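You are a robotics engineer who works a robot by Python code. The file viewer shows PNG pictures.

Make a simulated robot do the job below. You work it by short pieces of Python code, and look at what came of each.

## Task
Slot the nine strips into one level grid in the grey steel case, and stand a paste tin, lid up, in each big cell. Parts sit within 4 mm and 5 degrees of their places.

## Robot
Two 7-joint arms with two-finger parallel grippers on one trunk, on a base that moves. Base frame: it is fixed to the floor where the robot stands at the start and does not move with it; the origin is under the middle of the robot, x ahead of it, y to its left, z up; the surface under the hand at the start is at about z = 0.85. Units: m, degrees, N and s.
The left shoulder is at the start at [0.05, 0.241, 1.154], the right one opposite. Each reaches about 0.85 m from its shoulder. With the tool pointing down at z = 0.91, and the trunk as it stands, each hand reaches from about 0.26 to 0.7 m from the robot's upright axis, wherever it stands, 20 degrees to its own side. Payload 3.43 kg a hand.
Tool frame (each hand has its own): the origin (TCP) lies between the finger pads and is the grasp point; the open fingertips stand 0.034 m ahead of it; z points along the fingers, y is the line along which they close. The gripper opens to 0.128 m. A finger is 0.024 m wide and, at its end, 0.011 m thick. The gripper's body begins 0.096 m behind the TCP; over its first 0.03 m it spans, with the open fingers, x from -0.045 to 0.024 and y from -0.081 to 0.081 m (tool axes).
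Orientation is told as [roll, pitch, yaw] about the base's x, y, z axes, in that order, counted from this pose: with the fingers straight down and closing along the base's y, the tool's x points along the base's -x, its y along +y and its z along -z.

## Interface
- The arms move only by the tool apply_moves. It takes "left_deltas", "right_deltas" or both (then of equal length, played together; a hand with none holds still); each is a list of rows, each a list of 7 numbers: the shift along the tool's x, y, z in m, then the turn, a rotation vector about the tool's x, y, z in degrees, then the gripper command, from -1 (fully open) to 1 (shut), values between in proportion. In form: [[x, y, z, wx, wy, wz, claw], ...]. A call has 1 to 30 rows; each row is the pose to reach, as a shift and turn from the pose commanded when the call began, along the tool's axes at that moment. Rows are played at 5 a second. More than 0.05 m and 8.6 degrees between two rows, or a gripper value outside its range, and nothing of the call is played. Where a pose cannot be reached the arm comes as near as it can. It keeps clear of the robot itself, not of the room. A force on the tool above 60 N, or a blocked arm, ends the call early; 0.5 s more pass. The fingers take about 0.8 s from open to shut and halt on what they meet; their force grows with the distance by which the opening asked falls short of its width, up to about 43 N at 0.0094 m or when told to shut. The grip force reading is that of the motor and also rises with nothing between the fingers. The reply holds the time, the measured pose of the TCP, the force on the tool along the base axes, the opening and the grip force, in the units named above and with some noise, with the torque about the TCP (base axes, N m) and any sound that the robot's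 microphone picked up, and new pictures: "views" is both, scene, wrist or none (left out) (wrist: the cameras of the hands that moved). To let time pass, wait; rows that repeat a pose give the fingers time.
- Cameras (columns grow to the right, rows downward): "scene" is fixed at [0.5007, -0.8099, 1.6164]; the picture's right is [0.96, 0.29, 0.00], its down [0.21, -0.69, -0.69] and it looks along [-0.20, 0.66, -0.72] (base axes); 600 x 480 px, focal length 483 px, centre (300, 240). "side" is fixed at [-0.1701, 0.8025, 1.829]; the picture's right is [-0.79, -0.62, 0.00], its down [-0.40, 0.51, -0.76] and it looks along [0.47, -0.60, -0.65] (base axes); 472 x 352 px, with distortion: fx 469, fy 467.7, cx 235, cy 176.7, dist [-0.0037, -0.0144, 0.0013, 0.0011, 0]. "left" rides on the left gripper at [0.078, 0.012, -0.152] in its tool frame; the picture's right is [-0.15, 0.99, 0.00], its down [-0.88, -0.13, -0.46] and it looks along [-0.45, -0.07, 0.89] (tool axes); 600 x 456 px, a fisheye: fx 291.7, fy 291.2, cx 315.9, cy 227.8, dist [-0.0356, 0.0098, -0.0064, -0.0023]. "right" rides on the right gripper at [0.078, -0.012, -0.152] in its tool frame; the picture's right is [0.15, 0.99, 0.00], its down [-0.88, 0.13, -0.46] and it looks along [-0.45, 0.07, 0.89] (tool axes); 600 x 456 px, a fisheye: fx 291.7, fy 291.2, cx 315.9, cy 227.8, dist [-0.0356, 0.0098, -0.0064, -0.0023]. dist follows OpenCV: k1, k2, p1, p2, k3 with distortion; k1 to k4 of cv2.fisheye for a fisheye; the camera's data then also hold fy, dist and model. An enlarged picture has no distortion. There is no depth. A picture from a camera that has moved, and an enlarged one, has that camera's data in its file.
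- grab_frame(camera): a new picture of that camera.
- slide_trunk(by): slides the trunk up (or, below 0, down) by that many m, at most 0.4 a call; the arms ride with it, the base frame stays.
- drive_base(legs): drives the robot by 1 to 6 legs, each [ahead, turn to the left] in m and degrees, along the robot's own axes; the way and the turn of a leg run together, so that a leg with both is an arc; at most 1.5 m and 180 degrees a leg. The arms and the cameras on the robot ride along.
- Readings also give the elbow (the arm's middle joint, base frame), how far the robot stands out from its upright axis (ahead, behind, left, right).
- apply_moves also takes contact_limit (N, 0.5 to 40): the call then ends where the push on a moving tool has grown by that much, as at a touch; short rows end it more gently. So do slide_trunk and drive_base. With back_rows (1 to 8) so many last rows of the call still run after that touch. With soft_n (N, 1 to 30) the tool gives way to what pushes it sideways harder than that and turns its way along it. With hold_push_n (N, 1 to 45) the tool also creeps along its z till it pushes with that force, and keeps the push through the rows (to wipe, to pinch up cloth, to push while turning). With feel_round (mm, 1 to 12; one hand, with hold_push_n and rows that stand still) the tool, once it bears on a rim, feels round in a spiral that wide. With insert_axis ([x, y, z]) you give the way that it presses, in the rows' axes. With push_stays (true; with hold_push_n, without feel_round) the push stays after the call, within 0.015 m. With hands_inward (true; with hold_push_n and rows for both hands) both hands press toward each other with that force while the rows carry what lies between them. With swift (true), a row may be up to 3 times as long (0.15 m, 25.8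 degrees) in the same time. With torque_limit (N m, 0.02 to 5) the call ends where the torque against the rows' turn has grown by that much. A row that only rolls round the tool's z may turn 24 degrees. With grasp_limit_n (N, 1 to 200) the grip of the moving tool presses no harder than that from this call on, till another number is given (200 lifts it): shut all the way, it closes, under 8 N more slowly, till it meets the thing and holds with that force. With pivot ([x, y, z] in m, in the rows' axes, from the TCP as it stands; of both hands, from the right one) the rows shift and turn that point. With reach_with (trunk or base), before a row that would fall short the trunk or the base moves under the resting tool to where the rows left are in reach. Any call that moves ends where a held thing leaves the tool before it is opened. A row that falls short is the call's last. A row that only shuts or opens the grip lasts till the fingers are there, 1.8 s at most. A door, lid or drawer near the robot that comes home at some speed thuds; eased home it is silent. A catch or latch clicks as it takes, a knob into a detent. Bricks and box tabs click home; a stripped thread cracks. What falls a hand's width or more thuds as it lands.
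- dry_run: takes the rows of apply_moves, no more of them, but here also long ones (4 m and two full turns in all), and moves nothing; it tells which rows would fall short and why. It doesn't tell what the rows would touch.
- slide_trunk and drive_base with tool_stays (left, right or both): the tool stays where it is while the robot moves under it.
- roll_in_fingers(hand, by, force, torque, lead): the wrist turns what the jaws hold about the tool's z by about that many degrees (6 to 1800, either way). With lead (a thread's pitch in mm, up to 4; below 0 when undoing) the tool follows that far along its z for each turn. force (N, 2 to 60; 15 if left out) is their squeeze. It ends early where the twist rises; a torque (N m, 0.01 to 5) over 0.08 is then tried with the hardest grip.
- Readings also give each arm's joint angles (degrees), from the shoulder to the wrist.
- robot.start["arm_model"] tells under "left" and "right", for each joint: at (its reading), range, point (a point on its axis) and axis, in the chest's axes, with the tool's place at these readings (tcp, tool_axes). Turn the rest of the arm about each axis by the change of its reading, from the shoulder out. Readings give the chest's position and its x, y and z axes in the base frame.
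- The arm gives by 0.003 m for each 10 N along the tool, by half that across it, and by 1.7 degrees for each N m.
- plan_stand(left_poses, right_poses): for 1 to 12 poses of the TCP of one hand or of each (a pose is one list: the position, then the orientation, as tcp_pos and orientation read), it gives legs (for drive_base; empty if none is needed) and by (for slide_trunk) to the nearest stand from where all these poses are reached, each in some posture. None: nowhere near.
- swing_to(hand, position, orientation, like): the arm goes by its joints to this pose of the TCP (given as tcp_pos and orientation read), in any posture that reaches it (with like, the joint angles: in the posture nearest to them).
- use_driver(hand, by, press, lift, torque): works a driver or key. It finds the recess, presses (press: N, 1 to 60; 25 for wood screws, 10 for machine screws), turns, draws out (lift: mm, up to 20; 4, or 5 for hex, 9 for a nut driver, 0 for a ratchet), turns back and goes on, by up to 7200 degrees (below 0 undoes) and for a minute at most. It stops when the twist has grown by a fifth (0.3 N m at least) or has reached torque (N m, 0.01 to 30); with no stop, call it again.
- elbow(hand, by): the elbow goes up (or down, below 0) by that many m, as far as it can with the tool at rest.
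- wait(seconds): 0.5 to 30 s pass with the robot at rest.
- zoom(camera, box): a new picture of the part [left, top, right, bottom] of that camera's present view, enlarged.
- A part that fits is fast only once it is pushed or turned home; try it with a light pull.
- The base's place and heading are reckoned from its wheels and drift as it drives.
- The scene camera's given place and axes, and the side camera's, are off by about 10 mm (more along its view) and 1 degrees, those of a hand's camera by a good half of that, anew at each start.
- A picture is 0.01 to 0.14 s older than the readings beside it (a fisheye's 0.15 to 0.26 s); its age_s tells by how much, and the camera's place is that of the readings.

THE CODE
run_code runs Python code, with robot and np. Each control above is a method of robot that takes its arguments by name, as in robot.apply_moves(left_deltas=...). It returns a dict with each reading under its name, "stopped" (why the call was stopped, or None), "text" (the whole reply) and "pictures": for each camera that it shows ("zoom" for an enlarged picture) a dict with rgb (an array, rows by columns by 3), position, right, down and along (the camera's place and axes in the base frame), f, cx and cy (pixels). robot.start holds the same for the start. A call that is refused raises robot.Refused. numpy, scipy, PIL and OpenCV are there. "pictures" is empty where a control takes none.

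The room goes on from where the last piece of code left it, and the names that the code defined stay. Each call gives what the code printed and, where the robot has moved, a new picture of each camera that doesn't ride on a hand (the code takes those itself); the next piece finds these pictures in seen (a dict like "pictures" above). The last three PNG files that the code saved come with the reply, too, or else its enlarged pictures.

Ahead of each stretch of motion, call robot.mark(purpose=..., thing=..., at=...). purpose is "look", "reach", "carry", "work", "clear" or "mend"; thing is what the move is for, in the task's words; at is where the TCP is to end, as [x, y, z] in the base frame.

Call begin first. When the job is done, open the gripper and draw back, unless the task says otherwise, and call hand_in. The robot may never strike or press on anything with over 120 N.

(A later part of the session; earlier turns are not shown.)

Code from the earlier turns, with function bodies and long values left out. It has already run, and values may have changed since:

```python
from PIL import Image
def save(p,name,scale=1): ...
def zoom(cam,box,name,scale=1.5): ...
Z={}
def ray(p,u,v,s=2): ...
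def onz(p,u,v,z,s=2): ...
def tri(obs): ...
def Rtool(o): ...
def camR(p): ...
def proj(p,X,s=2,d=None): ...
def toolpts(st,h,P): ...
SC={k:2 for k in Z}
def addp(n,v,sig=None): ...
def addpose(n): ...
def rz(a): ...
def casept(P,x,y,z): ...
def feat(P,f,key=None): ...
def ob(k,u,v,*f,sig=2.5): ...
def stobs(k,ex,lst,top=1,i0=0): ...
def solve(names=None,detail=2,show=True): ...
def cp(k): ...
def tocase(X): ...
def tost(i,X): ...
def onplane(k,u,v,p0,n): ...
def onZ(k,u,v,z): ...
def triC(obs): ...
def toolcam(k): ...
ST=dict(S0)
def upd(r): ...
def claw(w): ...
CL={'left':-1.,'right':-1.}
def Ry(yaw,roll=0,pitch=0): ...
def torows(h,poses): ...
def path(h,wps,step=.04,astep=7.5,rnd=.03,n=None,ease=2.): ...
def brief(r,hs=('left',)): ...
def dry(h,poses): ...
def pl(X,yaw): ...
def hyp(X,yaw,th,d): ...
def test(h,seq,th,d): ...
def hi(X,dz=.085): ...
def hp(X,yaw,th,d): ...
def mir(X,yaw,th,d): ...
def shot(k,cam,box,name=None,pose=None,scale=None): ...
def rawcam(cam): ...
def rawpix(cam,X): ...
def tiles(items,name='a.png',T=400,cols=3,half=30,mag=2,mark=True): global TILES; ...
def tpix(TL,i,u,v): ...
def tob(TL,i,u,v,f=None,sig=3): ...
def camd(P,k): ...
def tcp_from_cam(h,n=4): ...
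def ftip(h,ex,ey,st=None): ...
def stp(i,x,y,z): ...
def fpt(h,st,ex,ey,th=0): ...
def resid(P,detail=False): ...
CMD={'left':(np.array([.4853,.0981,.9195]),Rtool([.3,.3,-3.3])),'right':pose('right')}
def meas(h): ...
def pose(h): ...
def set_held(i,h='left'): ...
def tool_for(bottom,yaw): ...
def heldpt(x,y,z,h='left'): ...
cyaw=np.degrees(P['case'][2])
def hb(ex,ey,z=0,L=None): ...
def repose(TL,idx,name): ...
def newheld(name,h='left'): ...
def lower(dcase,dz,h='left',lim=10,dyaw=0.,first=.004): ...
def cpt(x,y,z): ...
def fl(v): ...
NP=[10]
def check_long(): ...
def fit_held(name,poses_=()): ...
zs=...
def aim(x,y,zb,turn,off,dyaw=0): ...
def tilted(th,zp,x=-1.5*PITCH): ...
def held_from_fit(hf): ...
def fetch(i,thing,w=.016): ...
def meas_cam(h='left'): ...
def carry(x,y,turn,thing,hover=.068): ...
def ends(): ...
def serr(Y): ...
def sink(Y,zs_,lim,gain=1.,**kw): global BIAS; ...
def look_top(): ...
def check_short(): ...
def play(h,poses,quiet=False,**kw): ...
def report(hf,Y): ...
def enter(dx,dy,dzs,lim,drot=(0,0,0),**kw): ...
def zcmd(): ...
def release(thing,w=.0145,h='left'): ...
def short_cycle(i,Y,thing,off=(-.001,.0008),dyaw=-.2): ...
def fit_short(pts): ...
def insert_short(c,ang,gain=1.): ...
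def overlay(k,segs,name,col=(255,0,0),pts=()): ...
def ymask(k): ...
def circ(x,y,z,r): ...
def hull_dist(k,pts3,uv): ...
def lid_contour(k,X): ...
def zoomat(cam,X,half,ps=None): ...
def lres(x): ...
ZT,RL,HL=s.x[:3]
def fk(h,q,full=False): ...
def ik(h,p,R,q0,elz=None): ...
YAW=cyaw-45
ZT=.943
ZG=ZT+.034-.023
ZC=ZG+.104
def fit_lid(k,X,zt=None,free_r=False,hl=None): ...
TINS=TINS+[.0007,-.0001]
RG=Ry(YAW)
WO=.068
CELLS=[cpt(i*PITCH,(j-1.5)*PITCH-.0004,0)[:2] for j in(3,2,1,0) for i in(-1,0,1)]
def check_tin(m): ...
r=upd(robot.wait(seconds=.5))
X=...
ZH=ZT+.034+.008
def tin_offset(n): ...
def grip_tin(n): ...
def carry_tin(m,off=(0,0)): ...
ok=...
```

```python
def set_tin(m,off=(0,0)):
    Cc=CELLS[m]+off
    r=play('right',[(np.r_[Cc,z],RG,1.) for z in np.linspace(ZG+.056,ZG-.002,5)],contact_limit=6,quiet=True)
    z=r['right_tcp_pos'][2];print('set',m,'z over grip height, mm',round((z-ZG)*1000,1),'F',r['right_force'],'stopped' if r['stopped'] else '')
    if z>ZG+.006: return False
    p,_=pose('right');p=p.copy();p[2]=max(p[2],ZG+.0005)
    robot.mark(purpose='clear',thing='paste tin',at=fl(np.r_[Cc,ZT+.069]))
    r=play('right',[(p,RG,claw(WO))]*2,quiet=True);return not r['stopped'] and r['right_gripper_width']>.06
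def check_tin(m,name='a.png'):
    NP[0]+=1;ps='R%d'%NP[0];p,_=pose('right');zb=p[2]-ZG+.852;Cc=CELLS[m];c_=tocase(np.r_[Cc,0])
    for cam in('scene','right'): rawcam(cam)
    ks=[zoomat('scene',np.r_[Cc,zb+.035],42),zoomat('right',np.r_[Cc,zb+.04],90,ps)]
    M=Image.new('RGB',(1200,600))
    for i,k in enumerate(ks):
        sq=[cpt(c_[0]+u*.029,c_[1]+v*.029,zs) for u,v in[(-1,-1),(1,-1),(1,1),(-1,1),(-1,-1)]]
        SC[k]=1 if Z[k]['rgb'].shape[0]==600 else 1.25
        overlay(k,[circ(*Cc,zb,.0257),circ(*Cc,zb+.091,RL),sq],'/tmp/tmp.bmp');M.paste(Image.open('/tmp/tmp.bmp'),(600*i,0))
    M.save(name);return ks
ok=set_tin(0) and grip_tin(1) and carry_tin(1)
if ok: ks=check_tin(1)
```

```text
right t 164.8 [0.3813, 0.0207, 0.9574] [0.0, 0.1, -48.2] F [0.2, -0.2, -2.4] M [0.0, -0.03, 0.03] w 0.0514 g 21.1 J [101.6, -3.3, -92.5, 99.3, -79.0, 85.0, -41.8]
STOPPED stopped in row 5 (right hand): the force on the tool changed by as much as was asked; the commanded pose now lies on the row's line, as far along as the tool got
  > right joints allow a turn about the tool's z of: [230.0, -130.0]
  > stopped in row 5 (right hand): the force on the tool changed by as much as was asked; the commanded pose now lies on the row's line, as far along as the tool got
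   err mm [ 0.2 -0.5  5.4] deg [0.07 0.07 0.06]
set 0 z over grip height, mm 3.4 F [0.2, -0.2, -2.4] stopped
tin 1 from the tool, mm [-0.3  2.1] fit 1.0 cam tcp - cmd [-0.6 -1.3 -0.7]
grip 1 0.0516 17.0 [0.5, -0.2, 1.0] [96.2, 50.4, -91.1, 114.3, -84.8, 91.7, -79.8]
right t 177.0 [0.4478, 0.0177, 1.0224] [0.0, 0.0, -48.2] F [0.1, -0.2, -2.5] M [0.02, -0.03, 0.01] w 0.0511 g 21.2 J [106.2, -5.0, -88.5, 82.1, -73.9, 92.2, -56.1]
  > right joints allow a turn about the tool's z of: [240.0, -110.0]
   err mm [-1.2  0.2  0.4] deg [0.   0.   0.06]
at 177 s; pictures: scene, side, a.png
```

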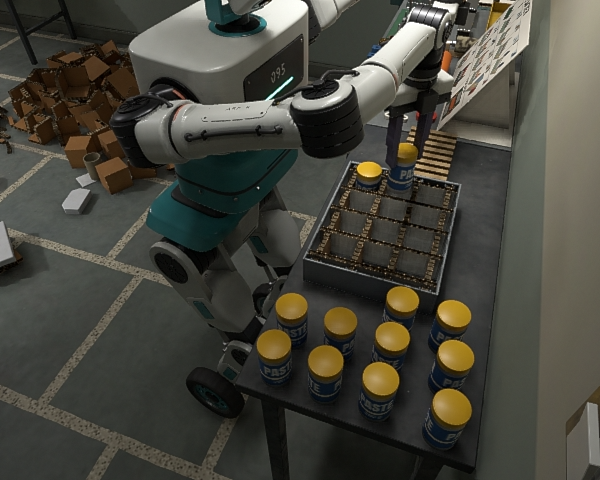

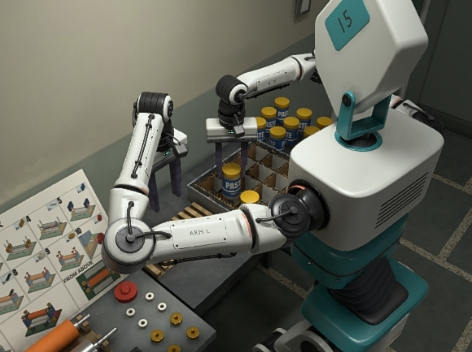

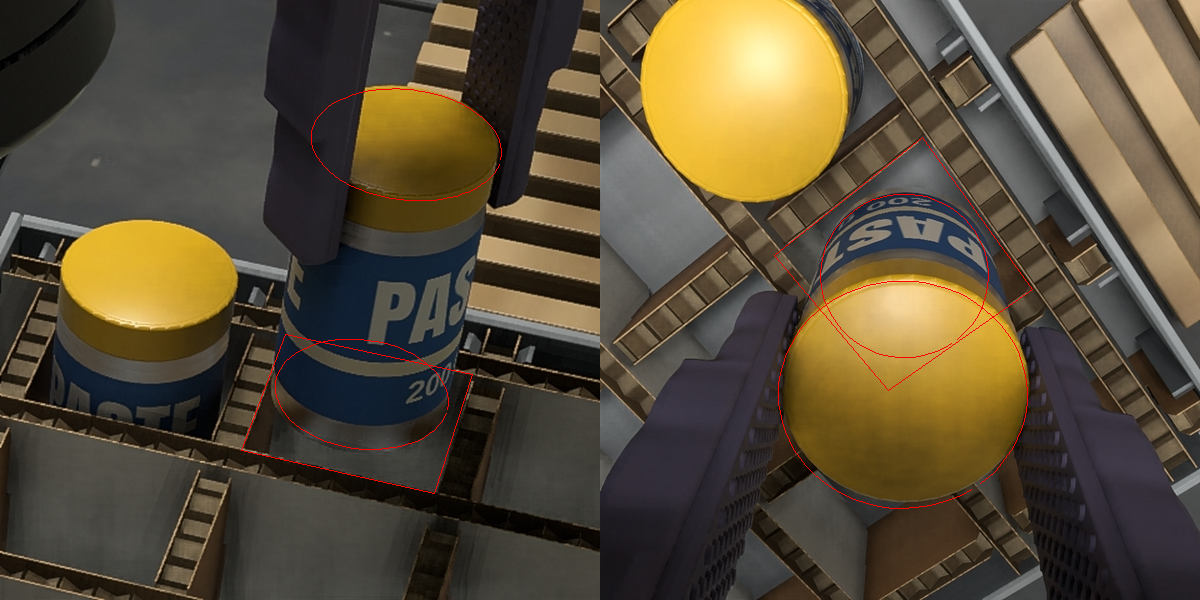

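```python
def set_tin(m,off=(0,0)):
    Cc=CELLS[m]+off
    r=play('right',[(np.r_[Cc,z],RG,1.) for z in np.linspace(ZG+.056,ZG+.0005,5)],contact_limit=9,quiet=True)
    z=r['right_tcp_pos'][2];print('set',m,'z over grip height, mm',round((z-ZG)*1000,1),'F',r['right_force'],'stopped' if r['stopped'] else '')
    if z>ZG+.006: return False
    p,_=pose('right');p=p.copy();p[2]=max(p[2],ZG+.0015)
    robot.mark(purpose='clear',thing='paste tin',at=fl(np.r_[Cc,ZT+.069]))
    r=play('right',[(p,RG,claw(WO))]*2,quiet=True);return not r['stopped'] and r['right_gripper_width']>.06
ok=set_tin(1) and grip_tin(2) and carry_tin(2)
if ok: ks=check_tin(2)
```

```text
set 1 z over grip height, mm 3.9 F [-1.0, 0.2, 6.4] 
tin 2 from the tool, mm [-0.6  1.7] fit 0.47 cam tcp - cmd [ 0.2 -0.8 -1.6]
grip 2 0.0514 17.1 [0.8, -0.2, 0.5] [96.7, 39.4, -93.1, 93.1, -84.7, 91.0, -90.2]
right t 193.4 [0.5168, 0.0142, 1.0219] [-0.1, 0.1, -48.2] F [0.5, -0.5, -1.9] M [-0.04, 0.03, 0.0] w 0.0514 g 16.9 J [104.5, -10.2, -89.8, 63.2, -76.1, 94.4, -69.8]
  > right joints allow a turn about the tool's z of: [250.0, -100.0]
   err mm [-0.1  0.4 -0.1] deg [0.01 0.14 0.06]
at 193 s; pictures: scene, side, a.png
```

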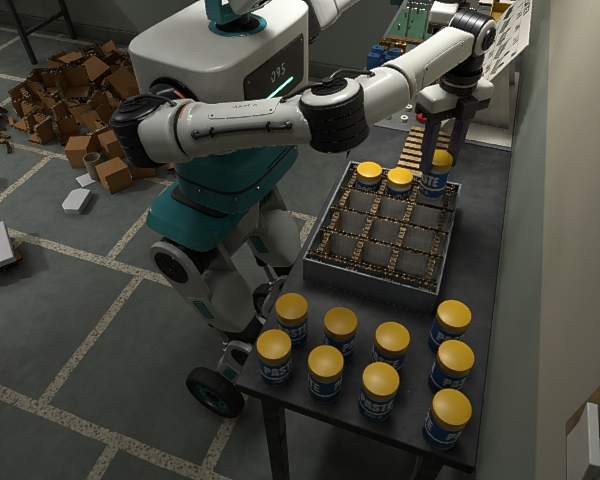

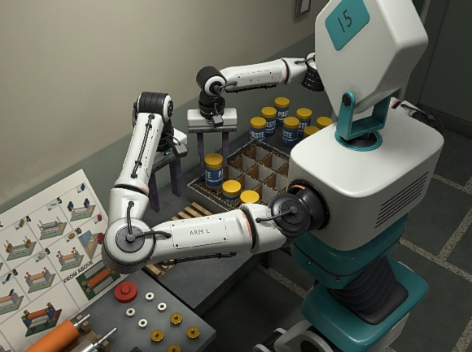

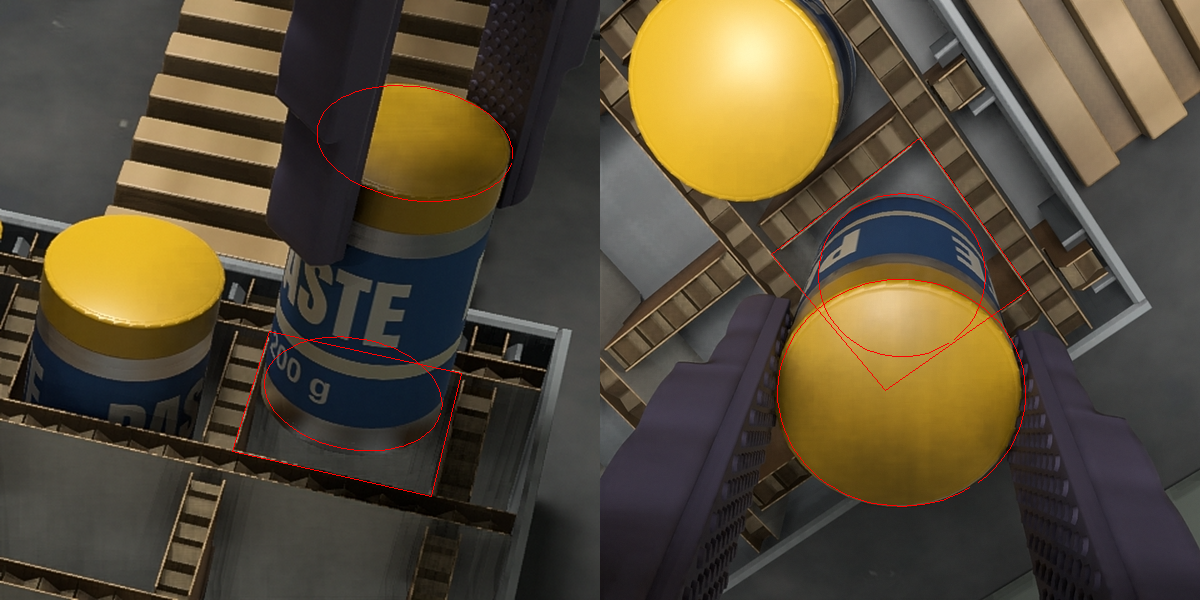

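```python
def set_tin(m,off=(0,0)):
    Cc=CELLS[m]+off
    r=play('right',[(np.r_[Cc,z],RG,1.) for z in np.linspace(ZG+.056,ZG+.0018,5)],contact_limit=9,quiet=True)
    z=r['right_tcp_pos'][2];print('set',m,'z over grip height, mm',round((z-ZG)*1000,1),'F',r['right_force'],'stopped' if r['stopped'] else '')
    if z>ZG+.007: return False
    p,_=pose('right');p=p.copy();p[2]=max(p[2],ZG+.0025)
    robot.mark(purpose='clear',thing='paste tin',at=fl(np.r_[Cc,ZT+.069]))
    r=play('right',[(p,RG,claw(WO))]*2,quiet=True);return not r['stopped'] and r['right_gripper_width']>.06
ok=set_tin(2)
for u,v in[(1090,950),(1140,460),(1192,0)]: print('table edge',onZ('c2',u,v,.851))
print(onZ('l4',0,1066,.851),onZ('l4',1100,982,.851),onZ('s2',0,597,.851),onZ('s2',820,45,.851))
shot('w1','scene',[400,240,600,480],'a.png')
shot('w2','side',[170,20,330,150],'b.png')
```

```text
set 2 z over grip height, mm 3.5 F [0.9, 0.0, 3.0] 
table edge [ 0.6537 -0.4841  0.851 ]
table edge [ 0.663  -0.2831  0.851 ]
table edge [ 0.6778 -0.013   0.851 ]
[0.6791 0.0159 0.851 ] [0.6916 0.2319 0.851 ] [0.6859 0.1661 0.851 ] [ 0.6772 -0.0117  0.851 ]
at 198 s; pictures: scene, side, a.png, b.png
```

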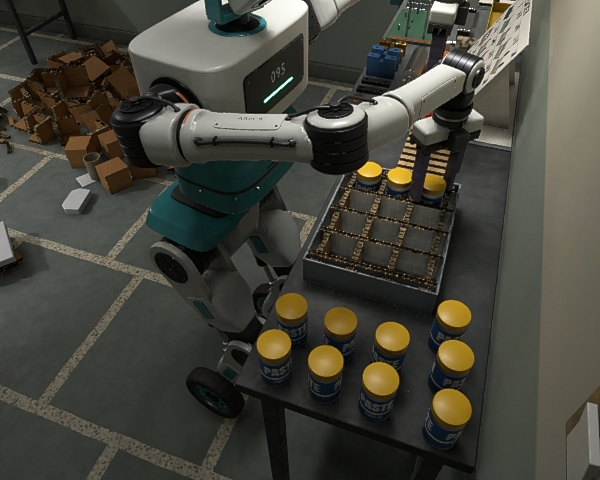

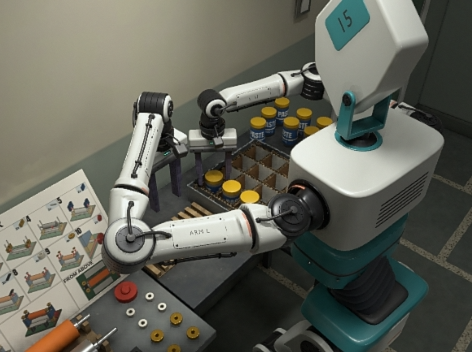

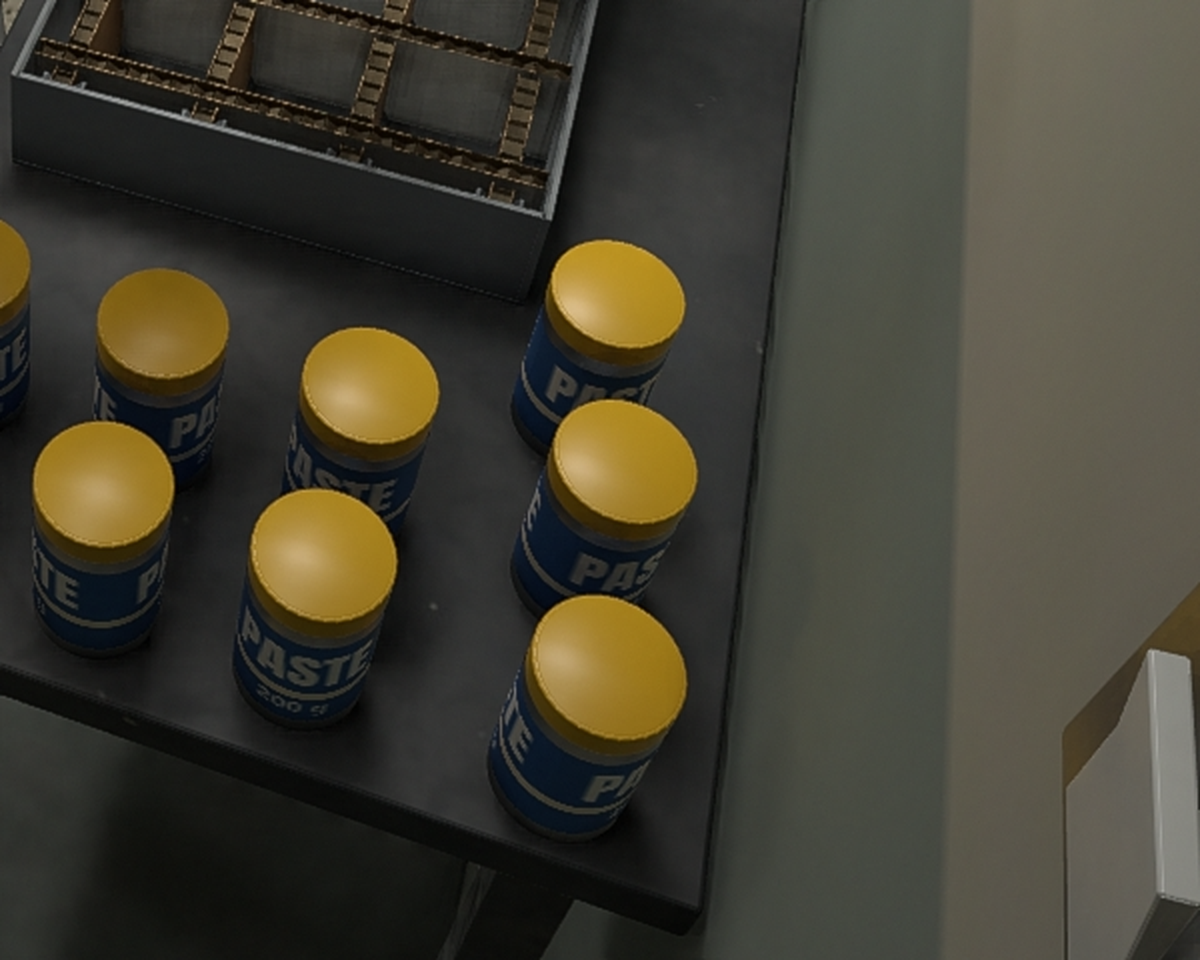

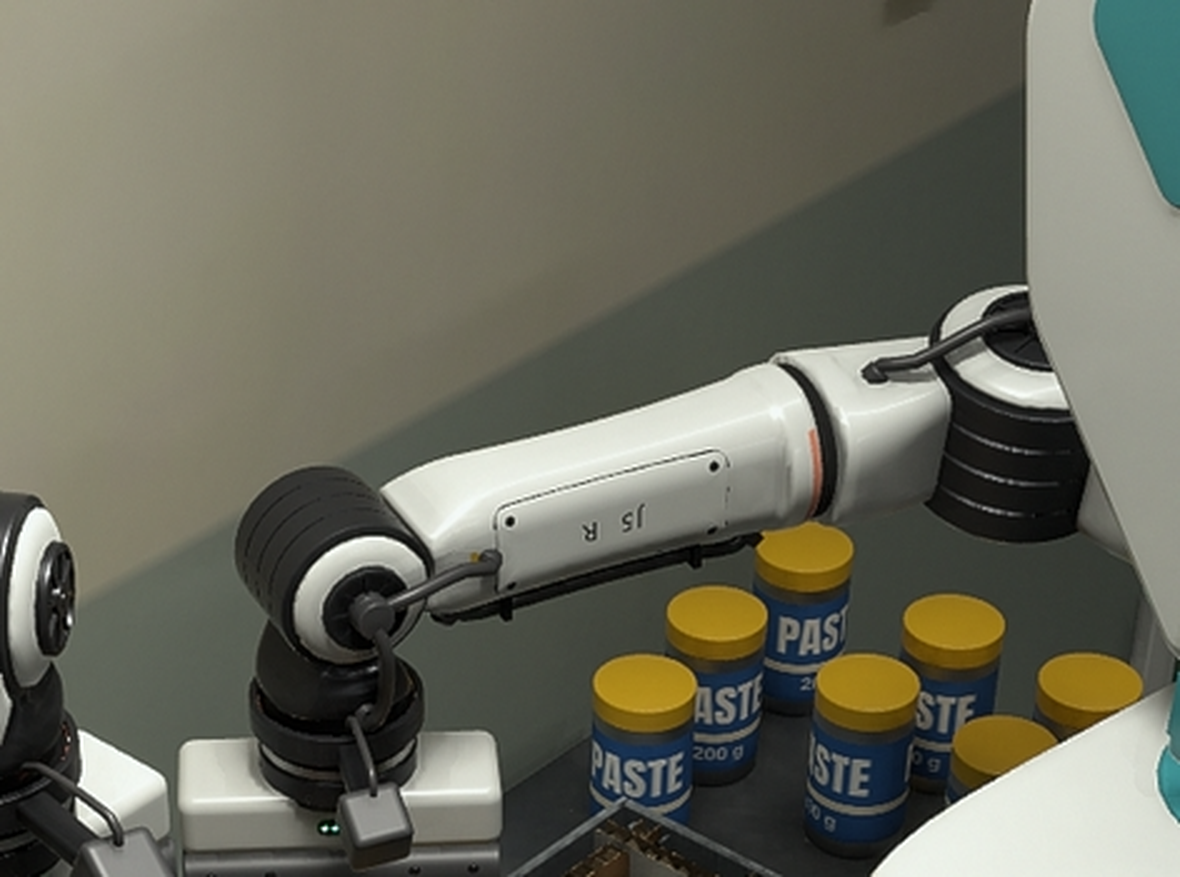

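```python
o1,d1=ray(cp('w2'),80,605,2.5);_,d2=ray(cp('w2'),1020,90,2.5);n=np.cross(d1,d2)
for u,v in[(972,0),(958,450),(941,950)]: print('wall',onplane('w1',u,v,o1,n))
shot('w3','scene',[390,60,490,200],'a.png')
save(rawcam('right'),'b.png',2)
shot('w4','right',[20,230,300,450],'c.png',pose='R70')
p,R=pose('right')
box=lambda x0,x1,y,z:[p+R@np.array(q) for q in[(x0,-y,z),(x1,-y,z),(x1,y,z),(x0,y,z),(x0,-y,z)]]
overlay('w3',[box(-.022,.024,.055,-.096),box(-.022,.024,.055,-.14)],'a.png')
overlay('w2',[box(-.022,.024,.055,-.096),box(-.022,.024,.055,-.14)],'b.png')
```

```text
wall [ 0.6715 -0.2591  1.096 ]
wall [ 0.6609 -0.4496  1.096 ]
wall [ 0.6524 -0.5942  1.0964]
at 198 s; pictures: c.png, a.png, b.png
```

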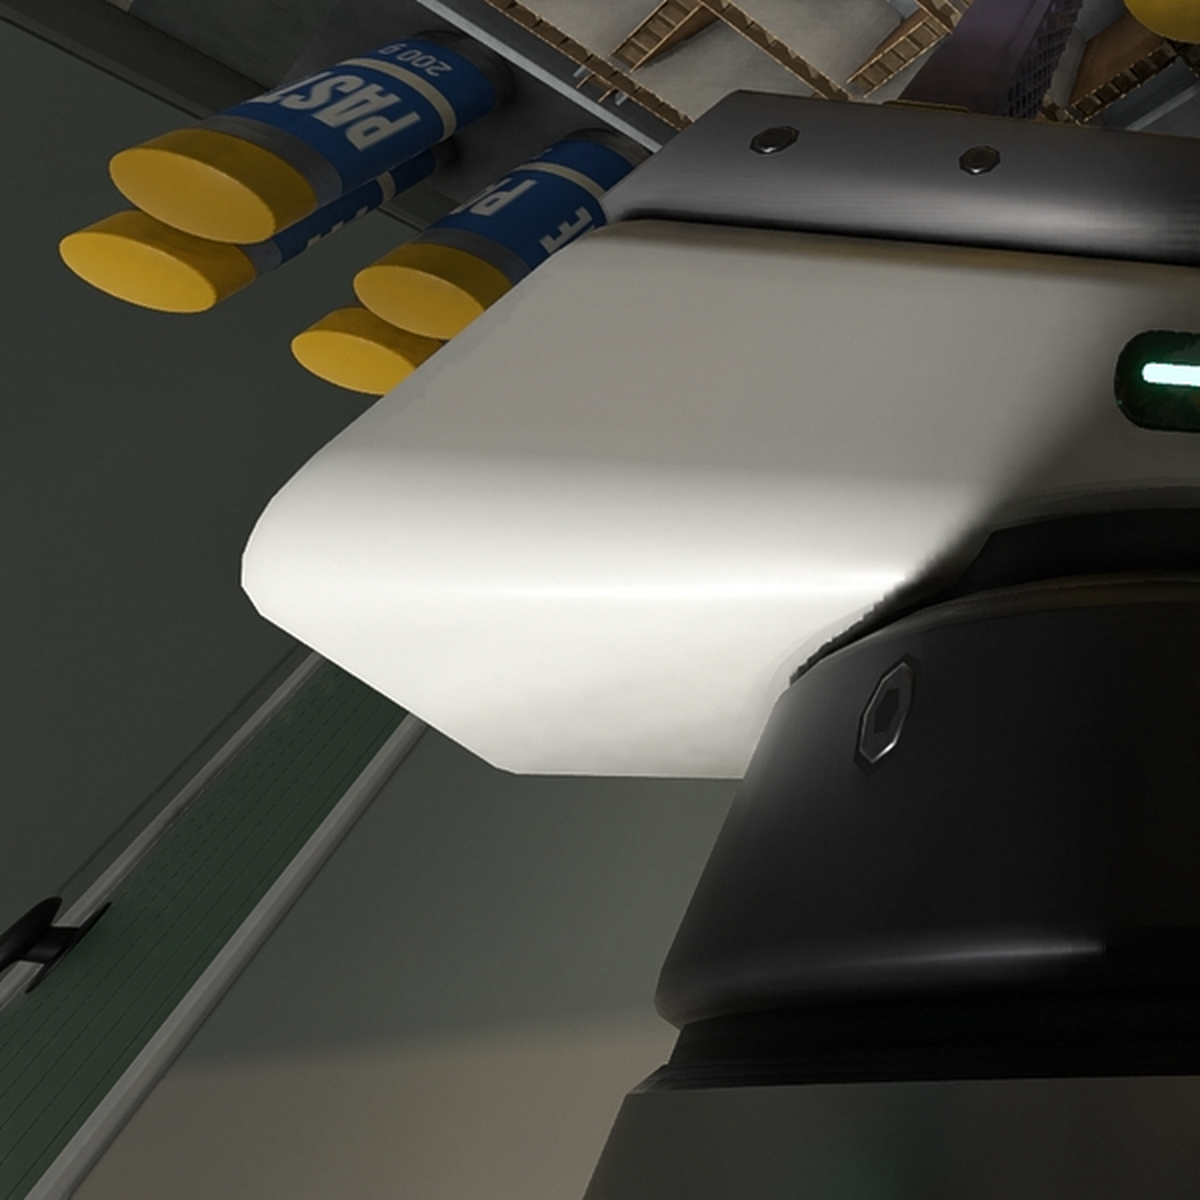

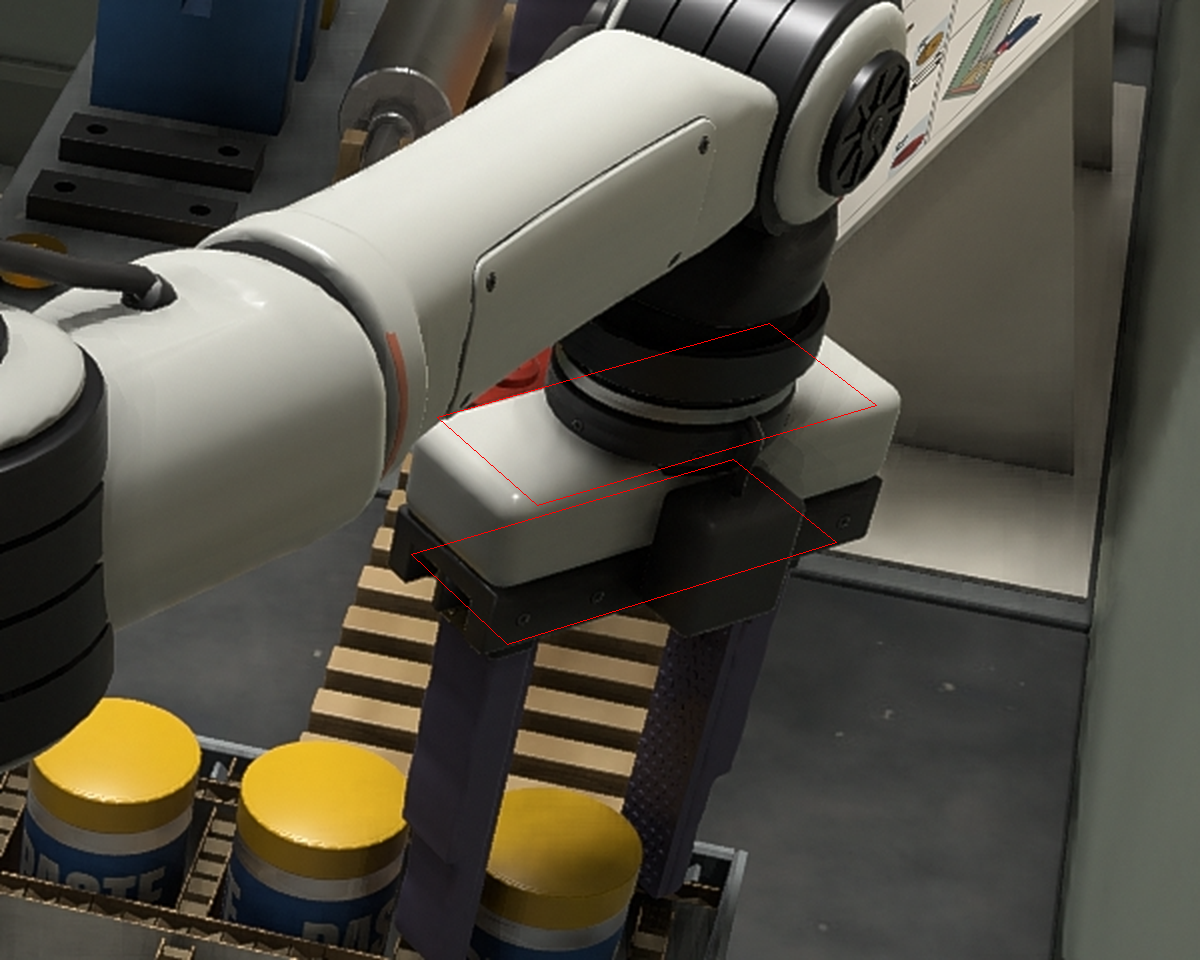

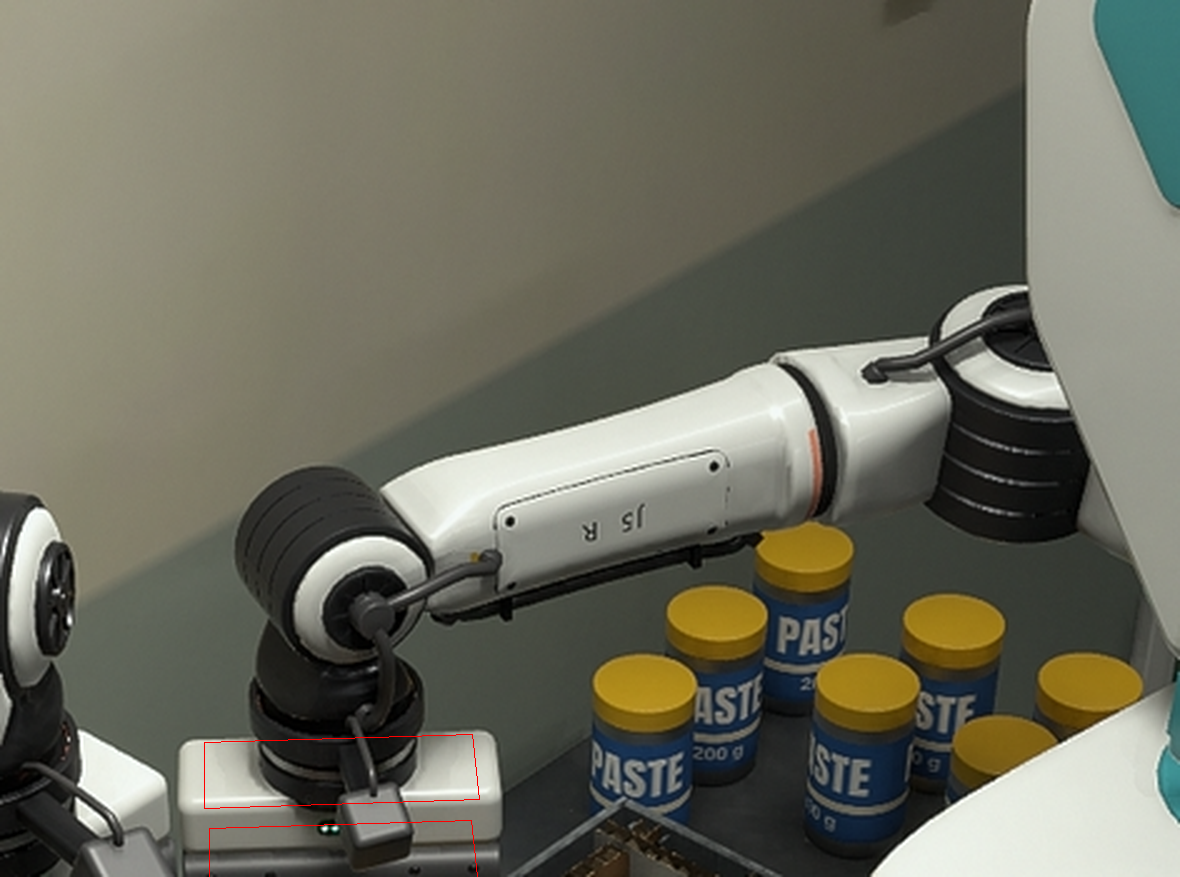

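```python
GY={3:cyaw-40,7:cyaw-25,11:cyaw-25}
def grip_tin(n):
    X=TINS[n];p,_=pose('right');robot.mark(purpose='reach',thing='paste tin',at=fl(np.r_[X,ZG]));Rn=Ry(GY.get(n,YAW))
    zh=ZT+.034+.035
    up=[(np.r_[p[:2],p[2]+dz],RG,CL['right']) for dz in(.005,.015)];c0=CMD['right'];CMD['right']=up[-1][:2]
    poses=up+path('right',[(np.r_[p[:2],zh],None,None),(np.r_[X,zh],Rn,claw(WO)),(np.r_[X,ZH],None,None)],rnd=.014,step=.032 if n in GY else .038,ease=3. if n in GY else 2.);CMD['right']=c0
    t=robot.dry_run(right_deltas=torows('right',poses))['text']
    if 'every row' not in t: print(t);return False
    r=play('right',poses,quiet=True)
    if r['stopped'] or np.linalg.norm(r['right_force'])>4: brief(r,('right',));return False
    d=tin_offset(n)
    if d is None or np.linalg.norm(d)>.005: return False
    r=play('right',[(np.r_[X,z],Rn,claw(WO)) for z in np.linspace(ZH,ZG,4)[1:]],contact_limit=5,quiet=True)
    if r['stopped']: return False
    r=play('right',[(np.r_[X,ZG],Rn,1.)]*2,grasp_limit_n=20,quiet=True);print('grip',n,r['right_gripper_width'],r['right_grip_force'],r['right_force'],r['right_joint angles'])
    return not r['stopped'] and .046<r['right_gripper_width']<.056
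def carry_tin(m,off=(0,0)):
    Cc=CELLS[m]+off;p,Rn=pose('right');robot.mark(purpose='carry',thing='paste tin',at=fl(np.r_[Cc,ZG+.003]))
    up=[(np.r_[p[:2],p[2]+dz],Rn,1.) for dz in(.005,.018,.036,.056,.076)];c0=CMD['right'];CMD['right']=up[-1][:2]
    rest=path('right',[(np.r_[p[:2],ZC+.004],None,None),(np.r_[Cc,ZC+.004],RG,None),(np.r_[Cc,ZC-.002],None,None)],rnd=.012,step=.036,ease=1.5);CMD['right']=c0
    down=[(np.r_[Cc,z],RG,1.) for z in(ZC-.008,ZC-.019,ZC-.030,ZG+.068)]
    poses=up+rest+down
    t=robot.dry_run(right_deltas=torows('right',poses))['text']
    if 'every row' not in t: print(t);return False
    r=play('right',poses);return not r['stopped']
ok=grip_tin(3) and carry_tin(3)
if ok: ks=check_tin(3)
```

```text
tin 3 from the tool, mm [-0.8  1.8] fit 1.0 cam tcp - cmd [-0.1 -0.9  1.5]
grip 3 0.0511 16.1 [0.8, 0.5, 0.6] [95.6, 26.1, -93.2, 66.4, -85.2, 91.2, -108.4]
right t 209.8 [0.3782, -0.0448, 1.022] [0.1, -0.1, -48.3] F [0.6, 0.3, -1.8] M [0.03, -0.02, -0.01] w 0.0511 g 17.0 J [109.0, 9.5, -88.3, 107.4, -70.7, 88.9, -45.9]
  > right joints allow a turn about the tool's z of: [260.0, -130.0]
   err mm [0.8 1.9 0. ] deg [-0.01 -0.14 -0.04]
at 210 s; pictures: scene, side, a.png
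```

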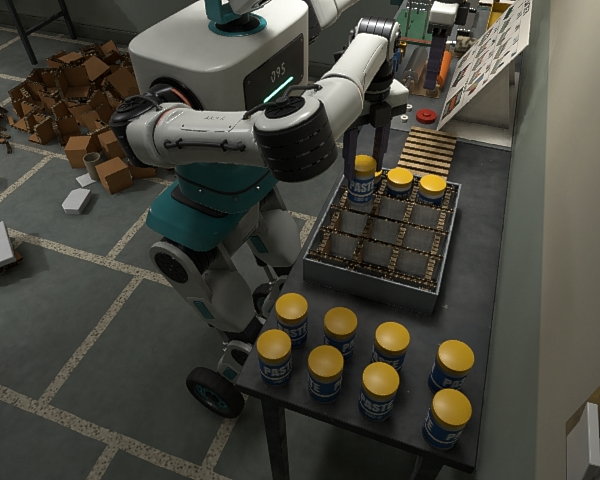

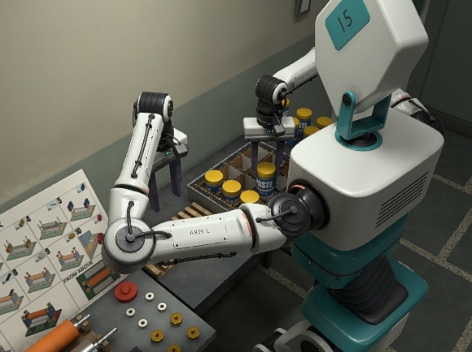

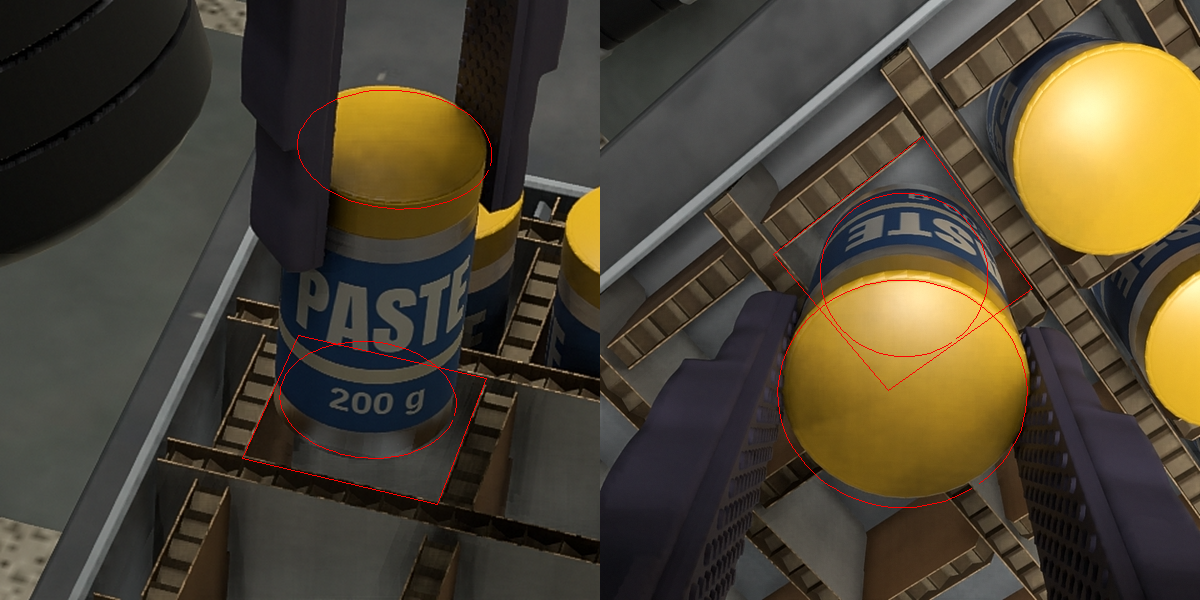

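```python
TINS[4:]+=[-.0004,.0008]
def inhand():
    NP[0]+=1;rawcam('right');pc,oc=tcp_from_cam('right',1);Rt=Rtool(oc[0]);X=pc[0]+Rt@[0,0,.0105]
    k=zoomat('right',X,70,'R%d'%NP[0]);o=fit_lid(k,X);d=Rt.T@(np.r_[o[0][:2],X[2]]-X);print('in hand mm',(d*1000).round(1),'fit',round(o[1],2))
    return (RG@np.array([np.clip(d[0],-.003,.003),0,0]))[:2]*-.8 if o[1]>.4 else np.zeros(2)
print(inhand())
ok=set_tin(3,off=np.array([.001,-.001])) and grip_tin(4)
if ok: off=inhand();ok=carry_tin(4,off)
if ok: ks=check_tin(4)
```

```text
in hand mm [2.  9.1 0. ] fit 0.03
[0. 0.]
set 3 z over grip height, mm 5.2 F [-0.4, -0.2, 4.9] 
tin 4 from the tool, mm [0.3 1.1] fit 0.99 cam tcp - cmd [ 1.9 -0.7 -0.9]
grip 4 0.0514 16.8 [-0.3, 0.3, 0.1] [98.5, 73.3, -92.0, 129.7, -84.3, 93.1, -87.4]
in hand mm [ 0.1  0.1 -0. ] fit 0.82
right t 225.1 [0.4465, -0.0496, 1.0219] [0.0, -0.1, -48.3] F [-0.6, -1.0, -2.7] M [0.01, 0.05, -0.02] w 0.0514 g 17.3 J [107.5, 7.2, -90.7, 93.1, -72.6, 90.5, -58.0]
  > right joints allow a turn about the tool's z of: [270.0, -110.0]
   err mm [ 1.1  0.9 -0.1] deg [-0.07 -0.07 -0.04]
at 225 s; pictures: scene, side, a.png
```

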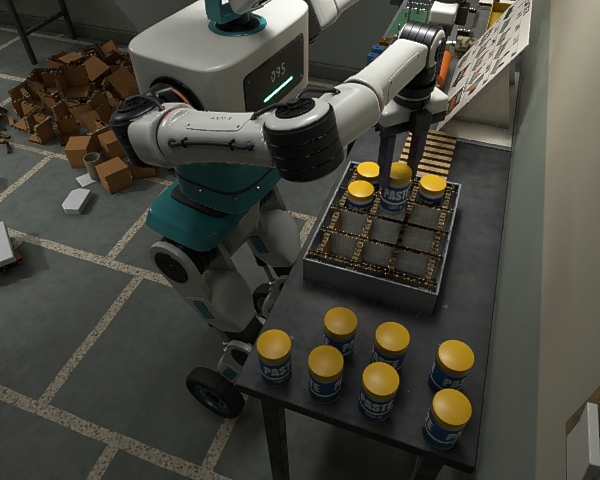

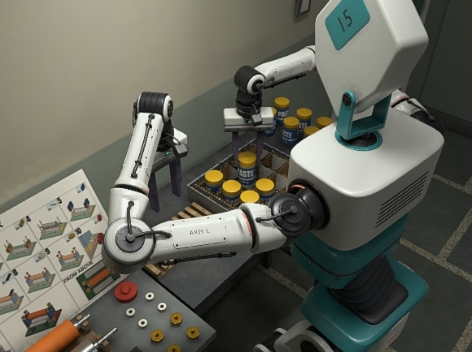

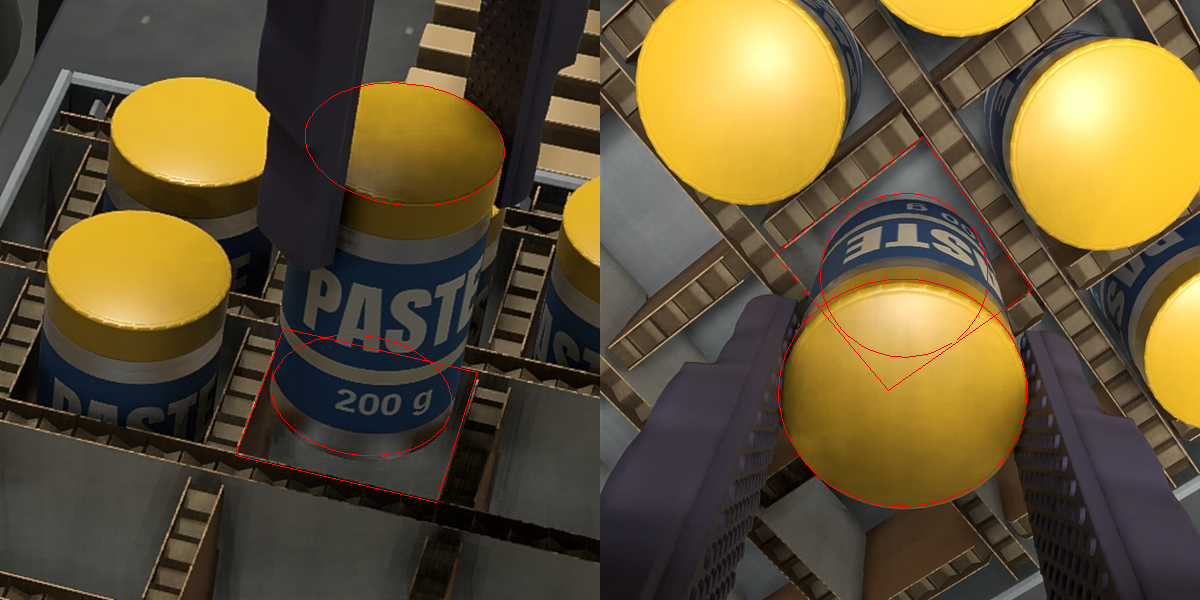

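```python
def bring(n,m,name):
    global off
    if not grip_tin(n): return False
    off=inhand()
    if not carry_tin(m,off): return False
    check_tin(m,name);return True
ok=set_tin(4,off) and bring(5,5,'a.png') and set_tin(5,off) and bring(6,6,'b.png');print(ok)
```

```text
set 4 z over grip height, mm 3.0 F [-0.7, 0.2, 3.5] 
tin 5 from the tool, mm [0.1 2. ] fit 1.0 cam tcp - cmd [-0.2 -2.5  0.2]
grip 5 0.0513 21.5 [0.8, 0.4, 0.7] [100.5, 60.4, -96.3, 111.6, -84.2, 90.8, -92.9]
in hand mm [0.1 0.2 0. ] fit 0.76
right t 240.5 [0.5138, -0.0553, 1.0208] [-0.1, 0.0, -48.2] F [-0.5, 1.0, -1.7] M [0.02, 0.0, 0.0] w 0.0513 g 20.8 J [106.1, 2.2, -92.5, 75.3, -73.9, 92.4, -70.8]
  > right joints allow a turn about the tool's z of: [260.0, -100.0]
   err mm [ 0.5 -1.1 -1.2] deg [-0.07  0.07  0.06]
set 5 z over grip height, mm 4.4 F [-0.5, -0.9, 5.1] 
tin 6 from the tool, mm [-0.1  1. ] fit 1.0 cam tcp - cmd [ 0.6  0.9 -1.2]
grip 6 0.0515 16.9 [0.6, -1.0, 0.1] [99.9, 47.4, -98.0, 90.4, -83.3, 89.3, -101.3]
in hand mm [0.4 0.2 0. ] fit 0.72
right t 256.3 [0.373, -0.1147, 1.0217] [-0.1, 0.1, -48.2] F [0.2, -0.2, -2.0] M [-0.01, -0.02, -0.01] w 0.0515 g 17.2 J [111.7, 22.4, -91.6, 115.4, -68.9, 87.6, -51.5]
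  > right joints allow a turn about the tool's z of: [280.0, -120.0]
   err mm [-0.9  0.1 -0.3] deg [0.01 0.14 0.06]
True
at 256 s; pictures: scene, side, a.png, b.png
```

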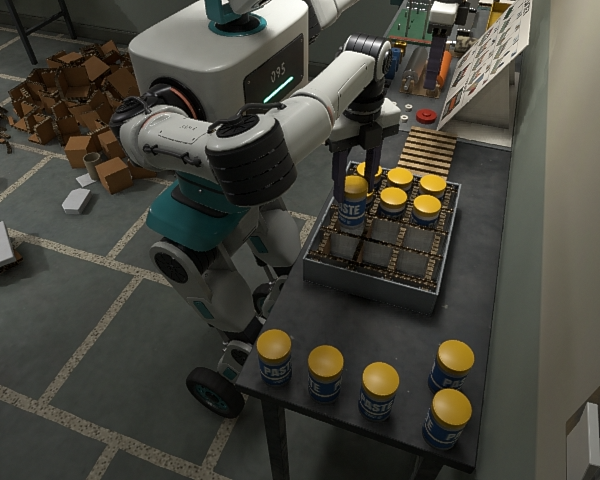

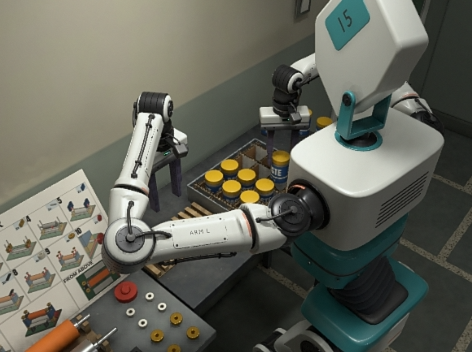

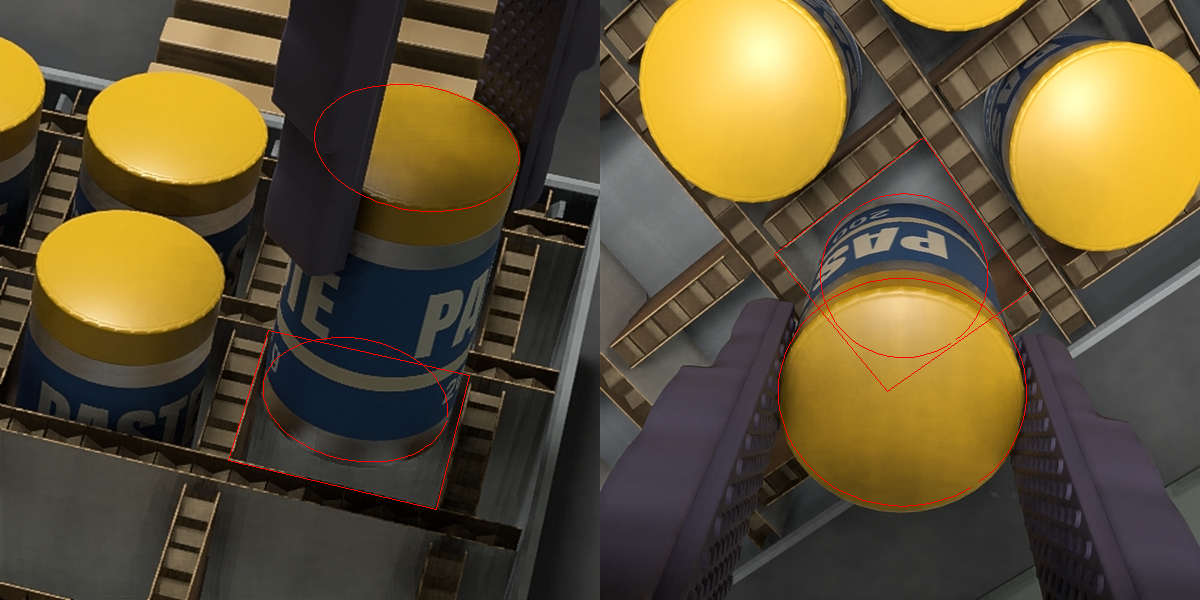

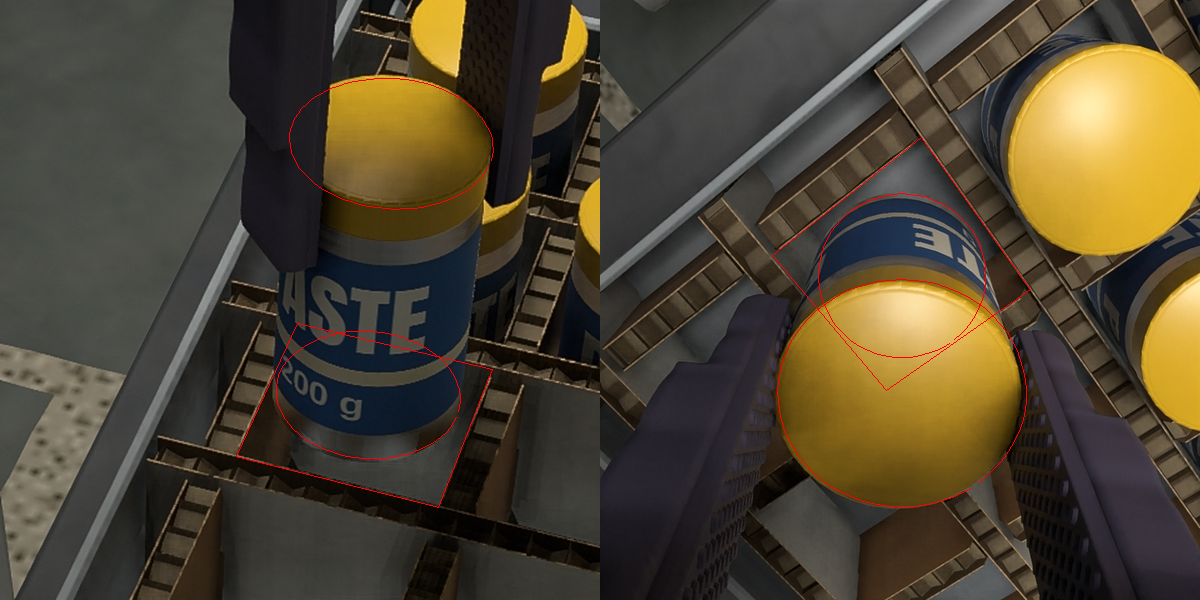

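```python
ok=set_tin(6,off) and bring(7,7,'a.png');print(ok)
```

```text
set 6 z over grip height, mm 4.2 F [1.0, -0.1, 3.3] 
tin 7 from the tool, mm [-1.2  0.2] fit 0.83 cam tcp - cmd [ 0.1 -0.6 -0.5]
grip 7 0.0512 16.7 [-0.5, -0.5, 1.1] [96.1, 29.7, -95.4, 58.2, -84.3, 90.8, -135.4]
in hand mm [-0.   0.2 -0. ] fit 0.72
right t 272.5 [0.4422, -0.1184, 1.021] [0.0, 0.0, -48.4] F [-0.1, 0.1, -1.6] M [0.03, 0.0, 0.0] w 0.0511 g 16.3 J [109.4, 19.0, -93.4, 100.9, -71.4, 89.6, -62.4]
  > right joints allow a turn about the tool's z of: [270.0, -110.0]
   err mm [ 0.6 -0.1 -1. ] deg [ 0.    0.   -0.14]
True
at 272 s; pictures: scene, side, a.png
```

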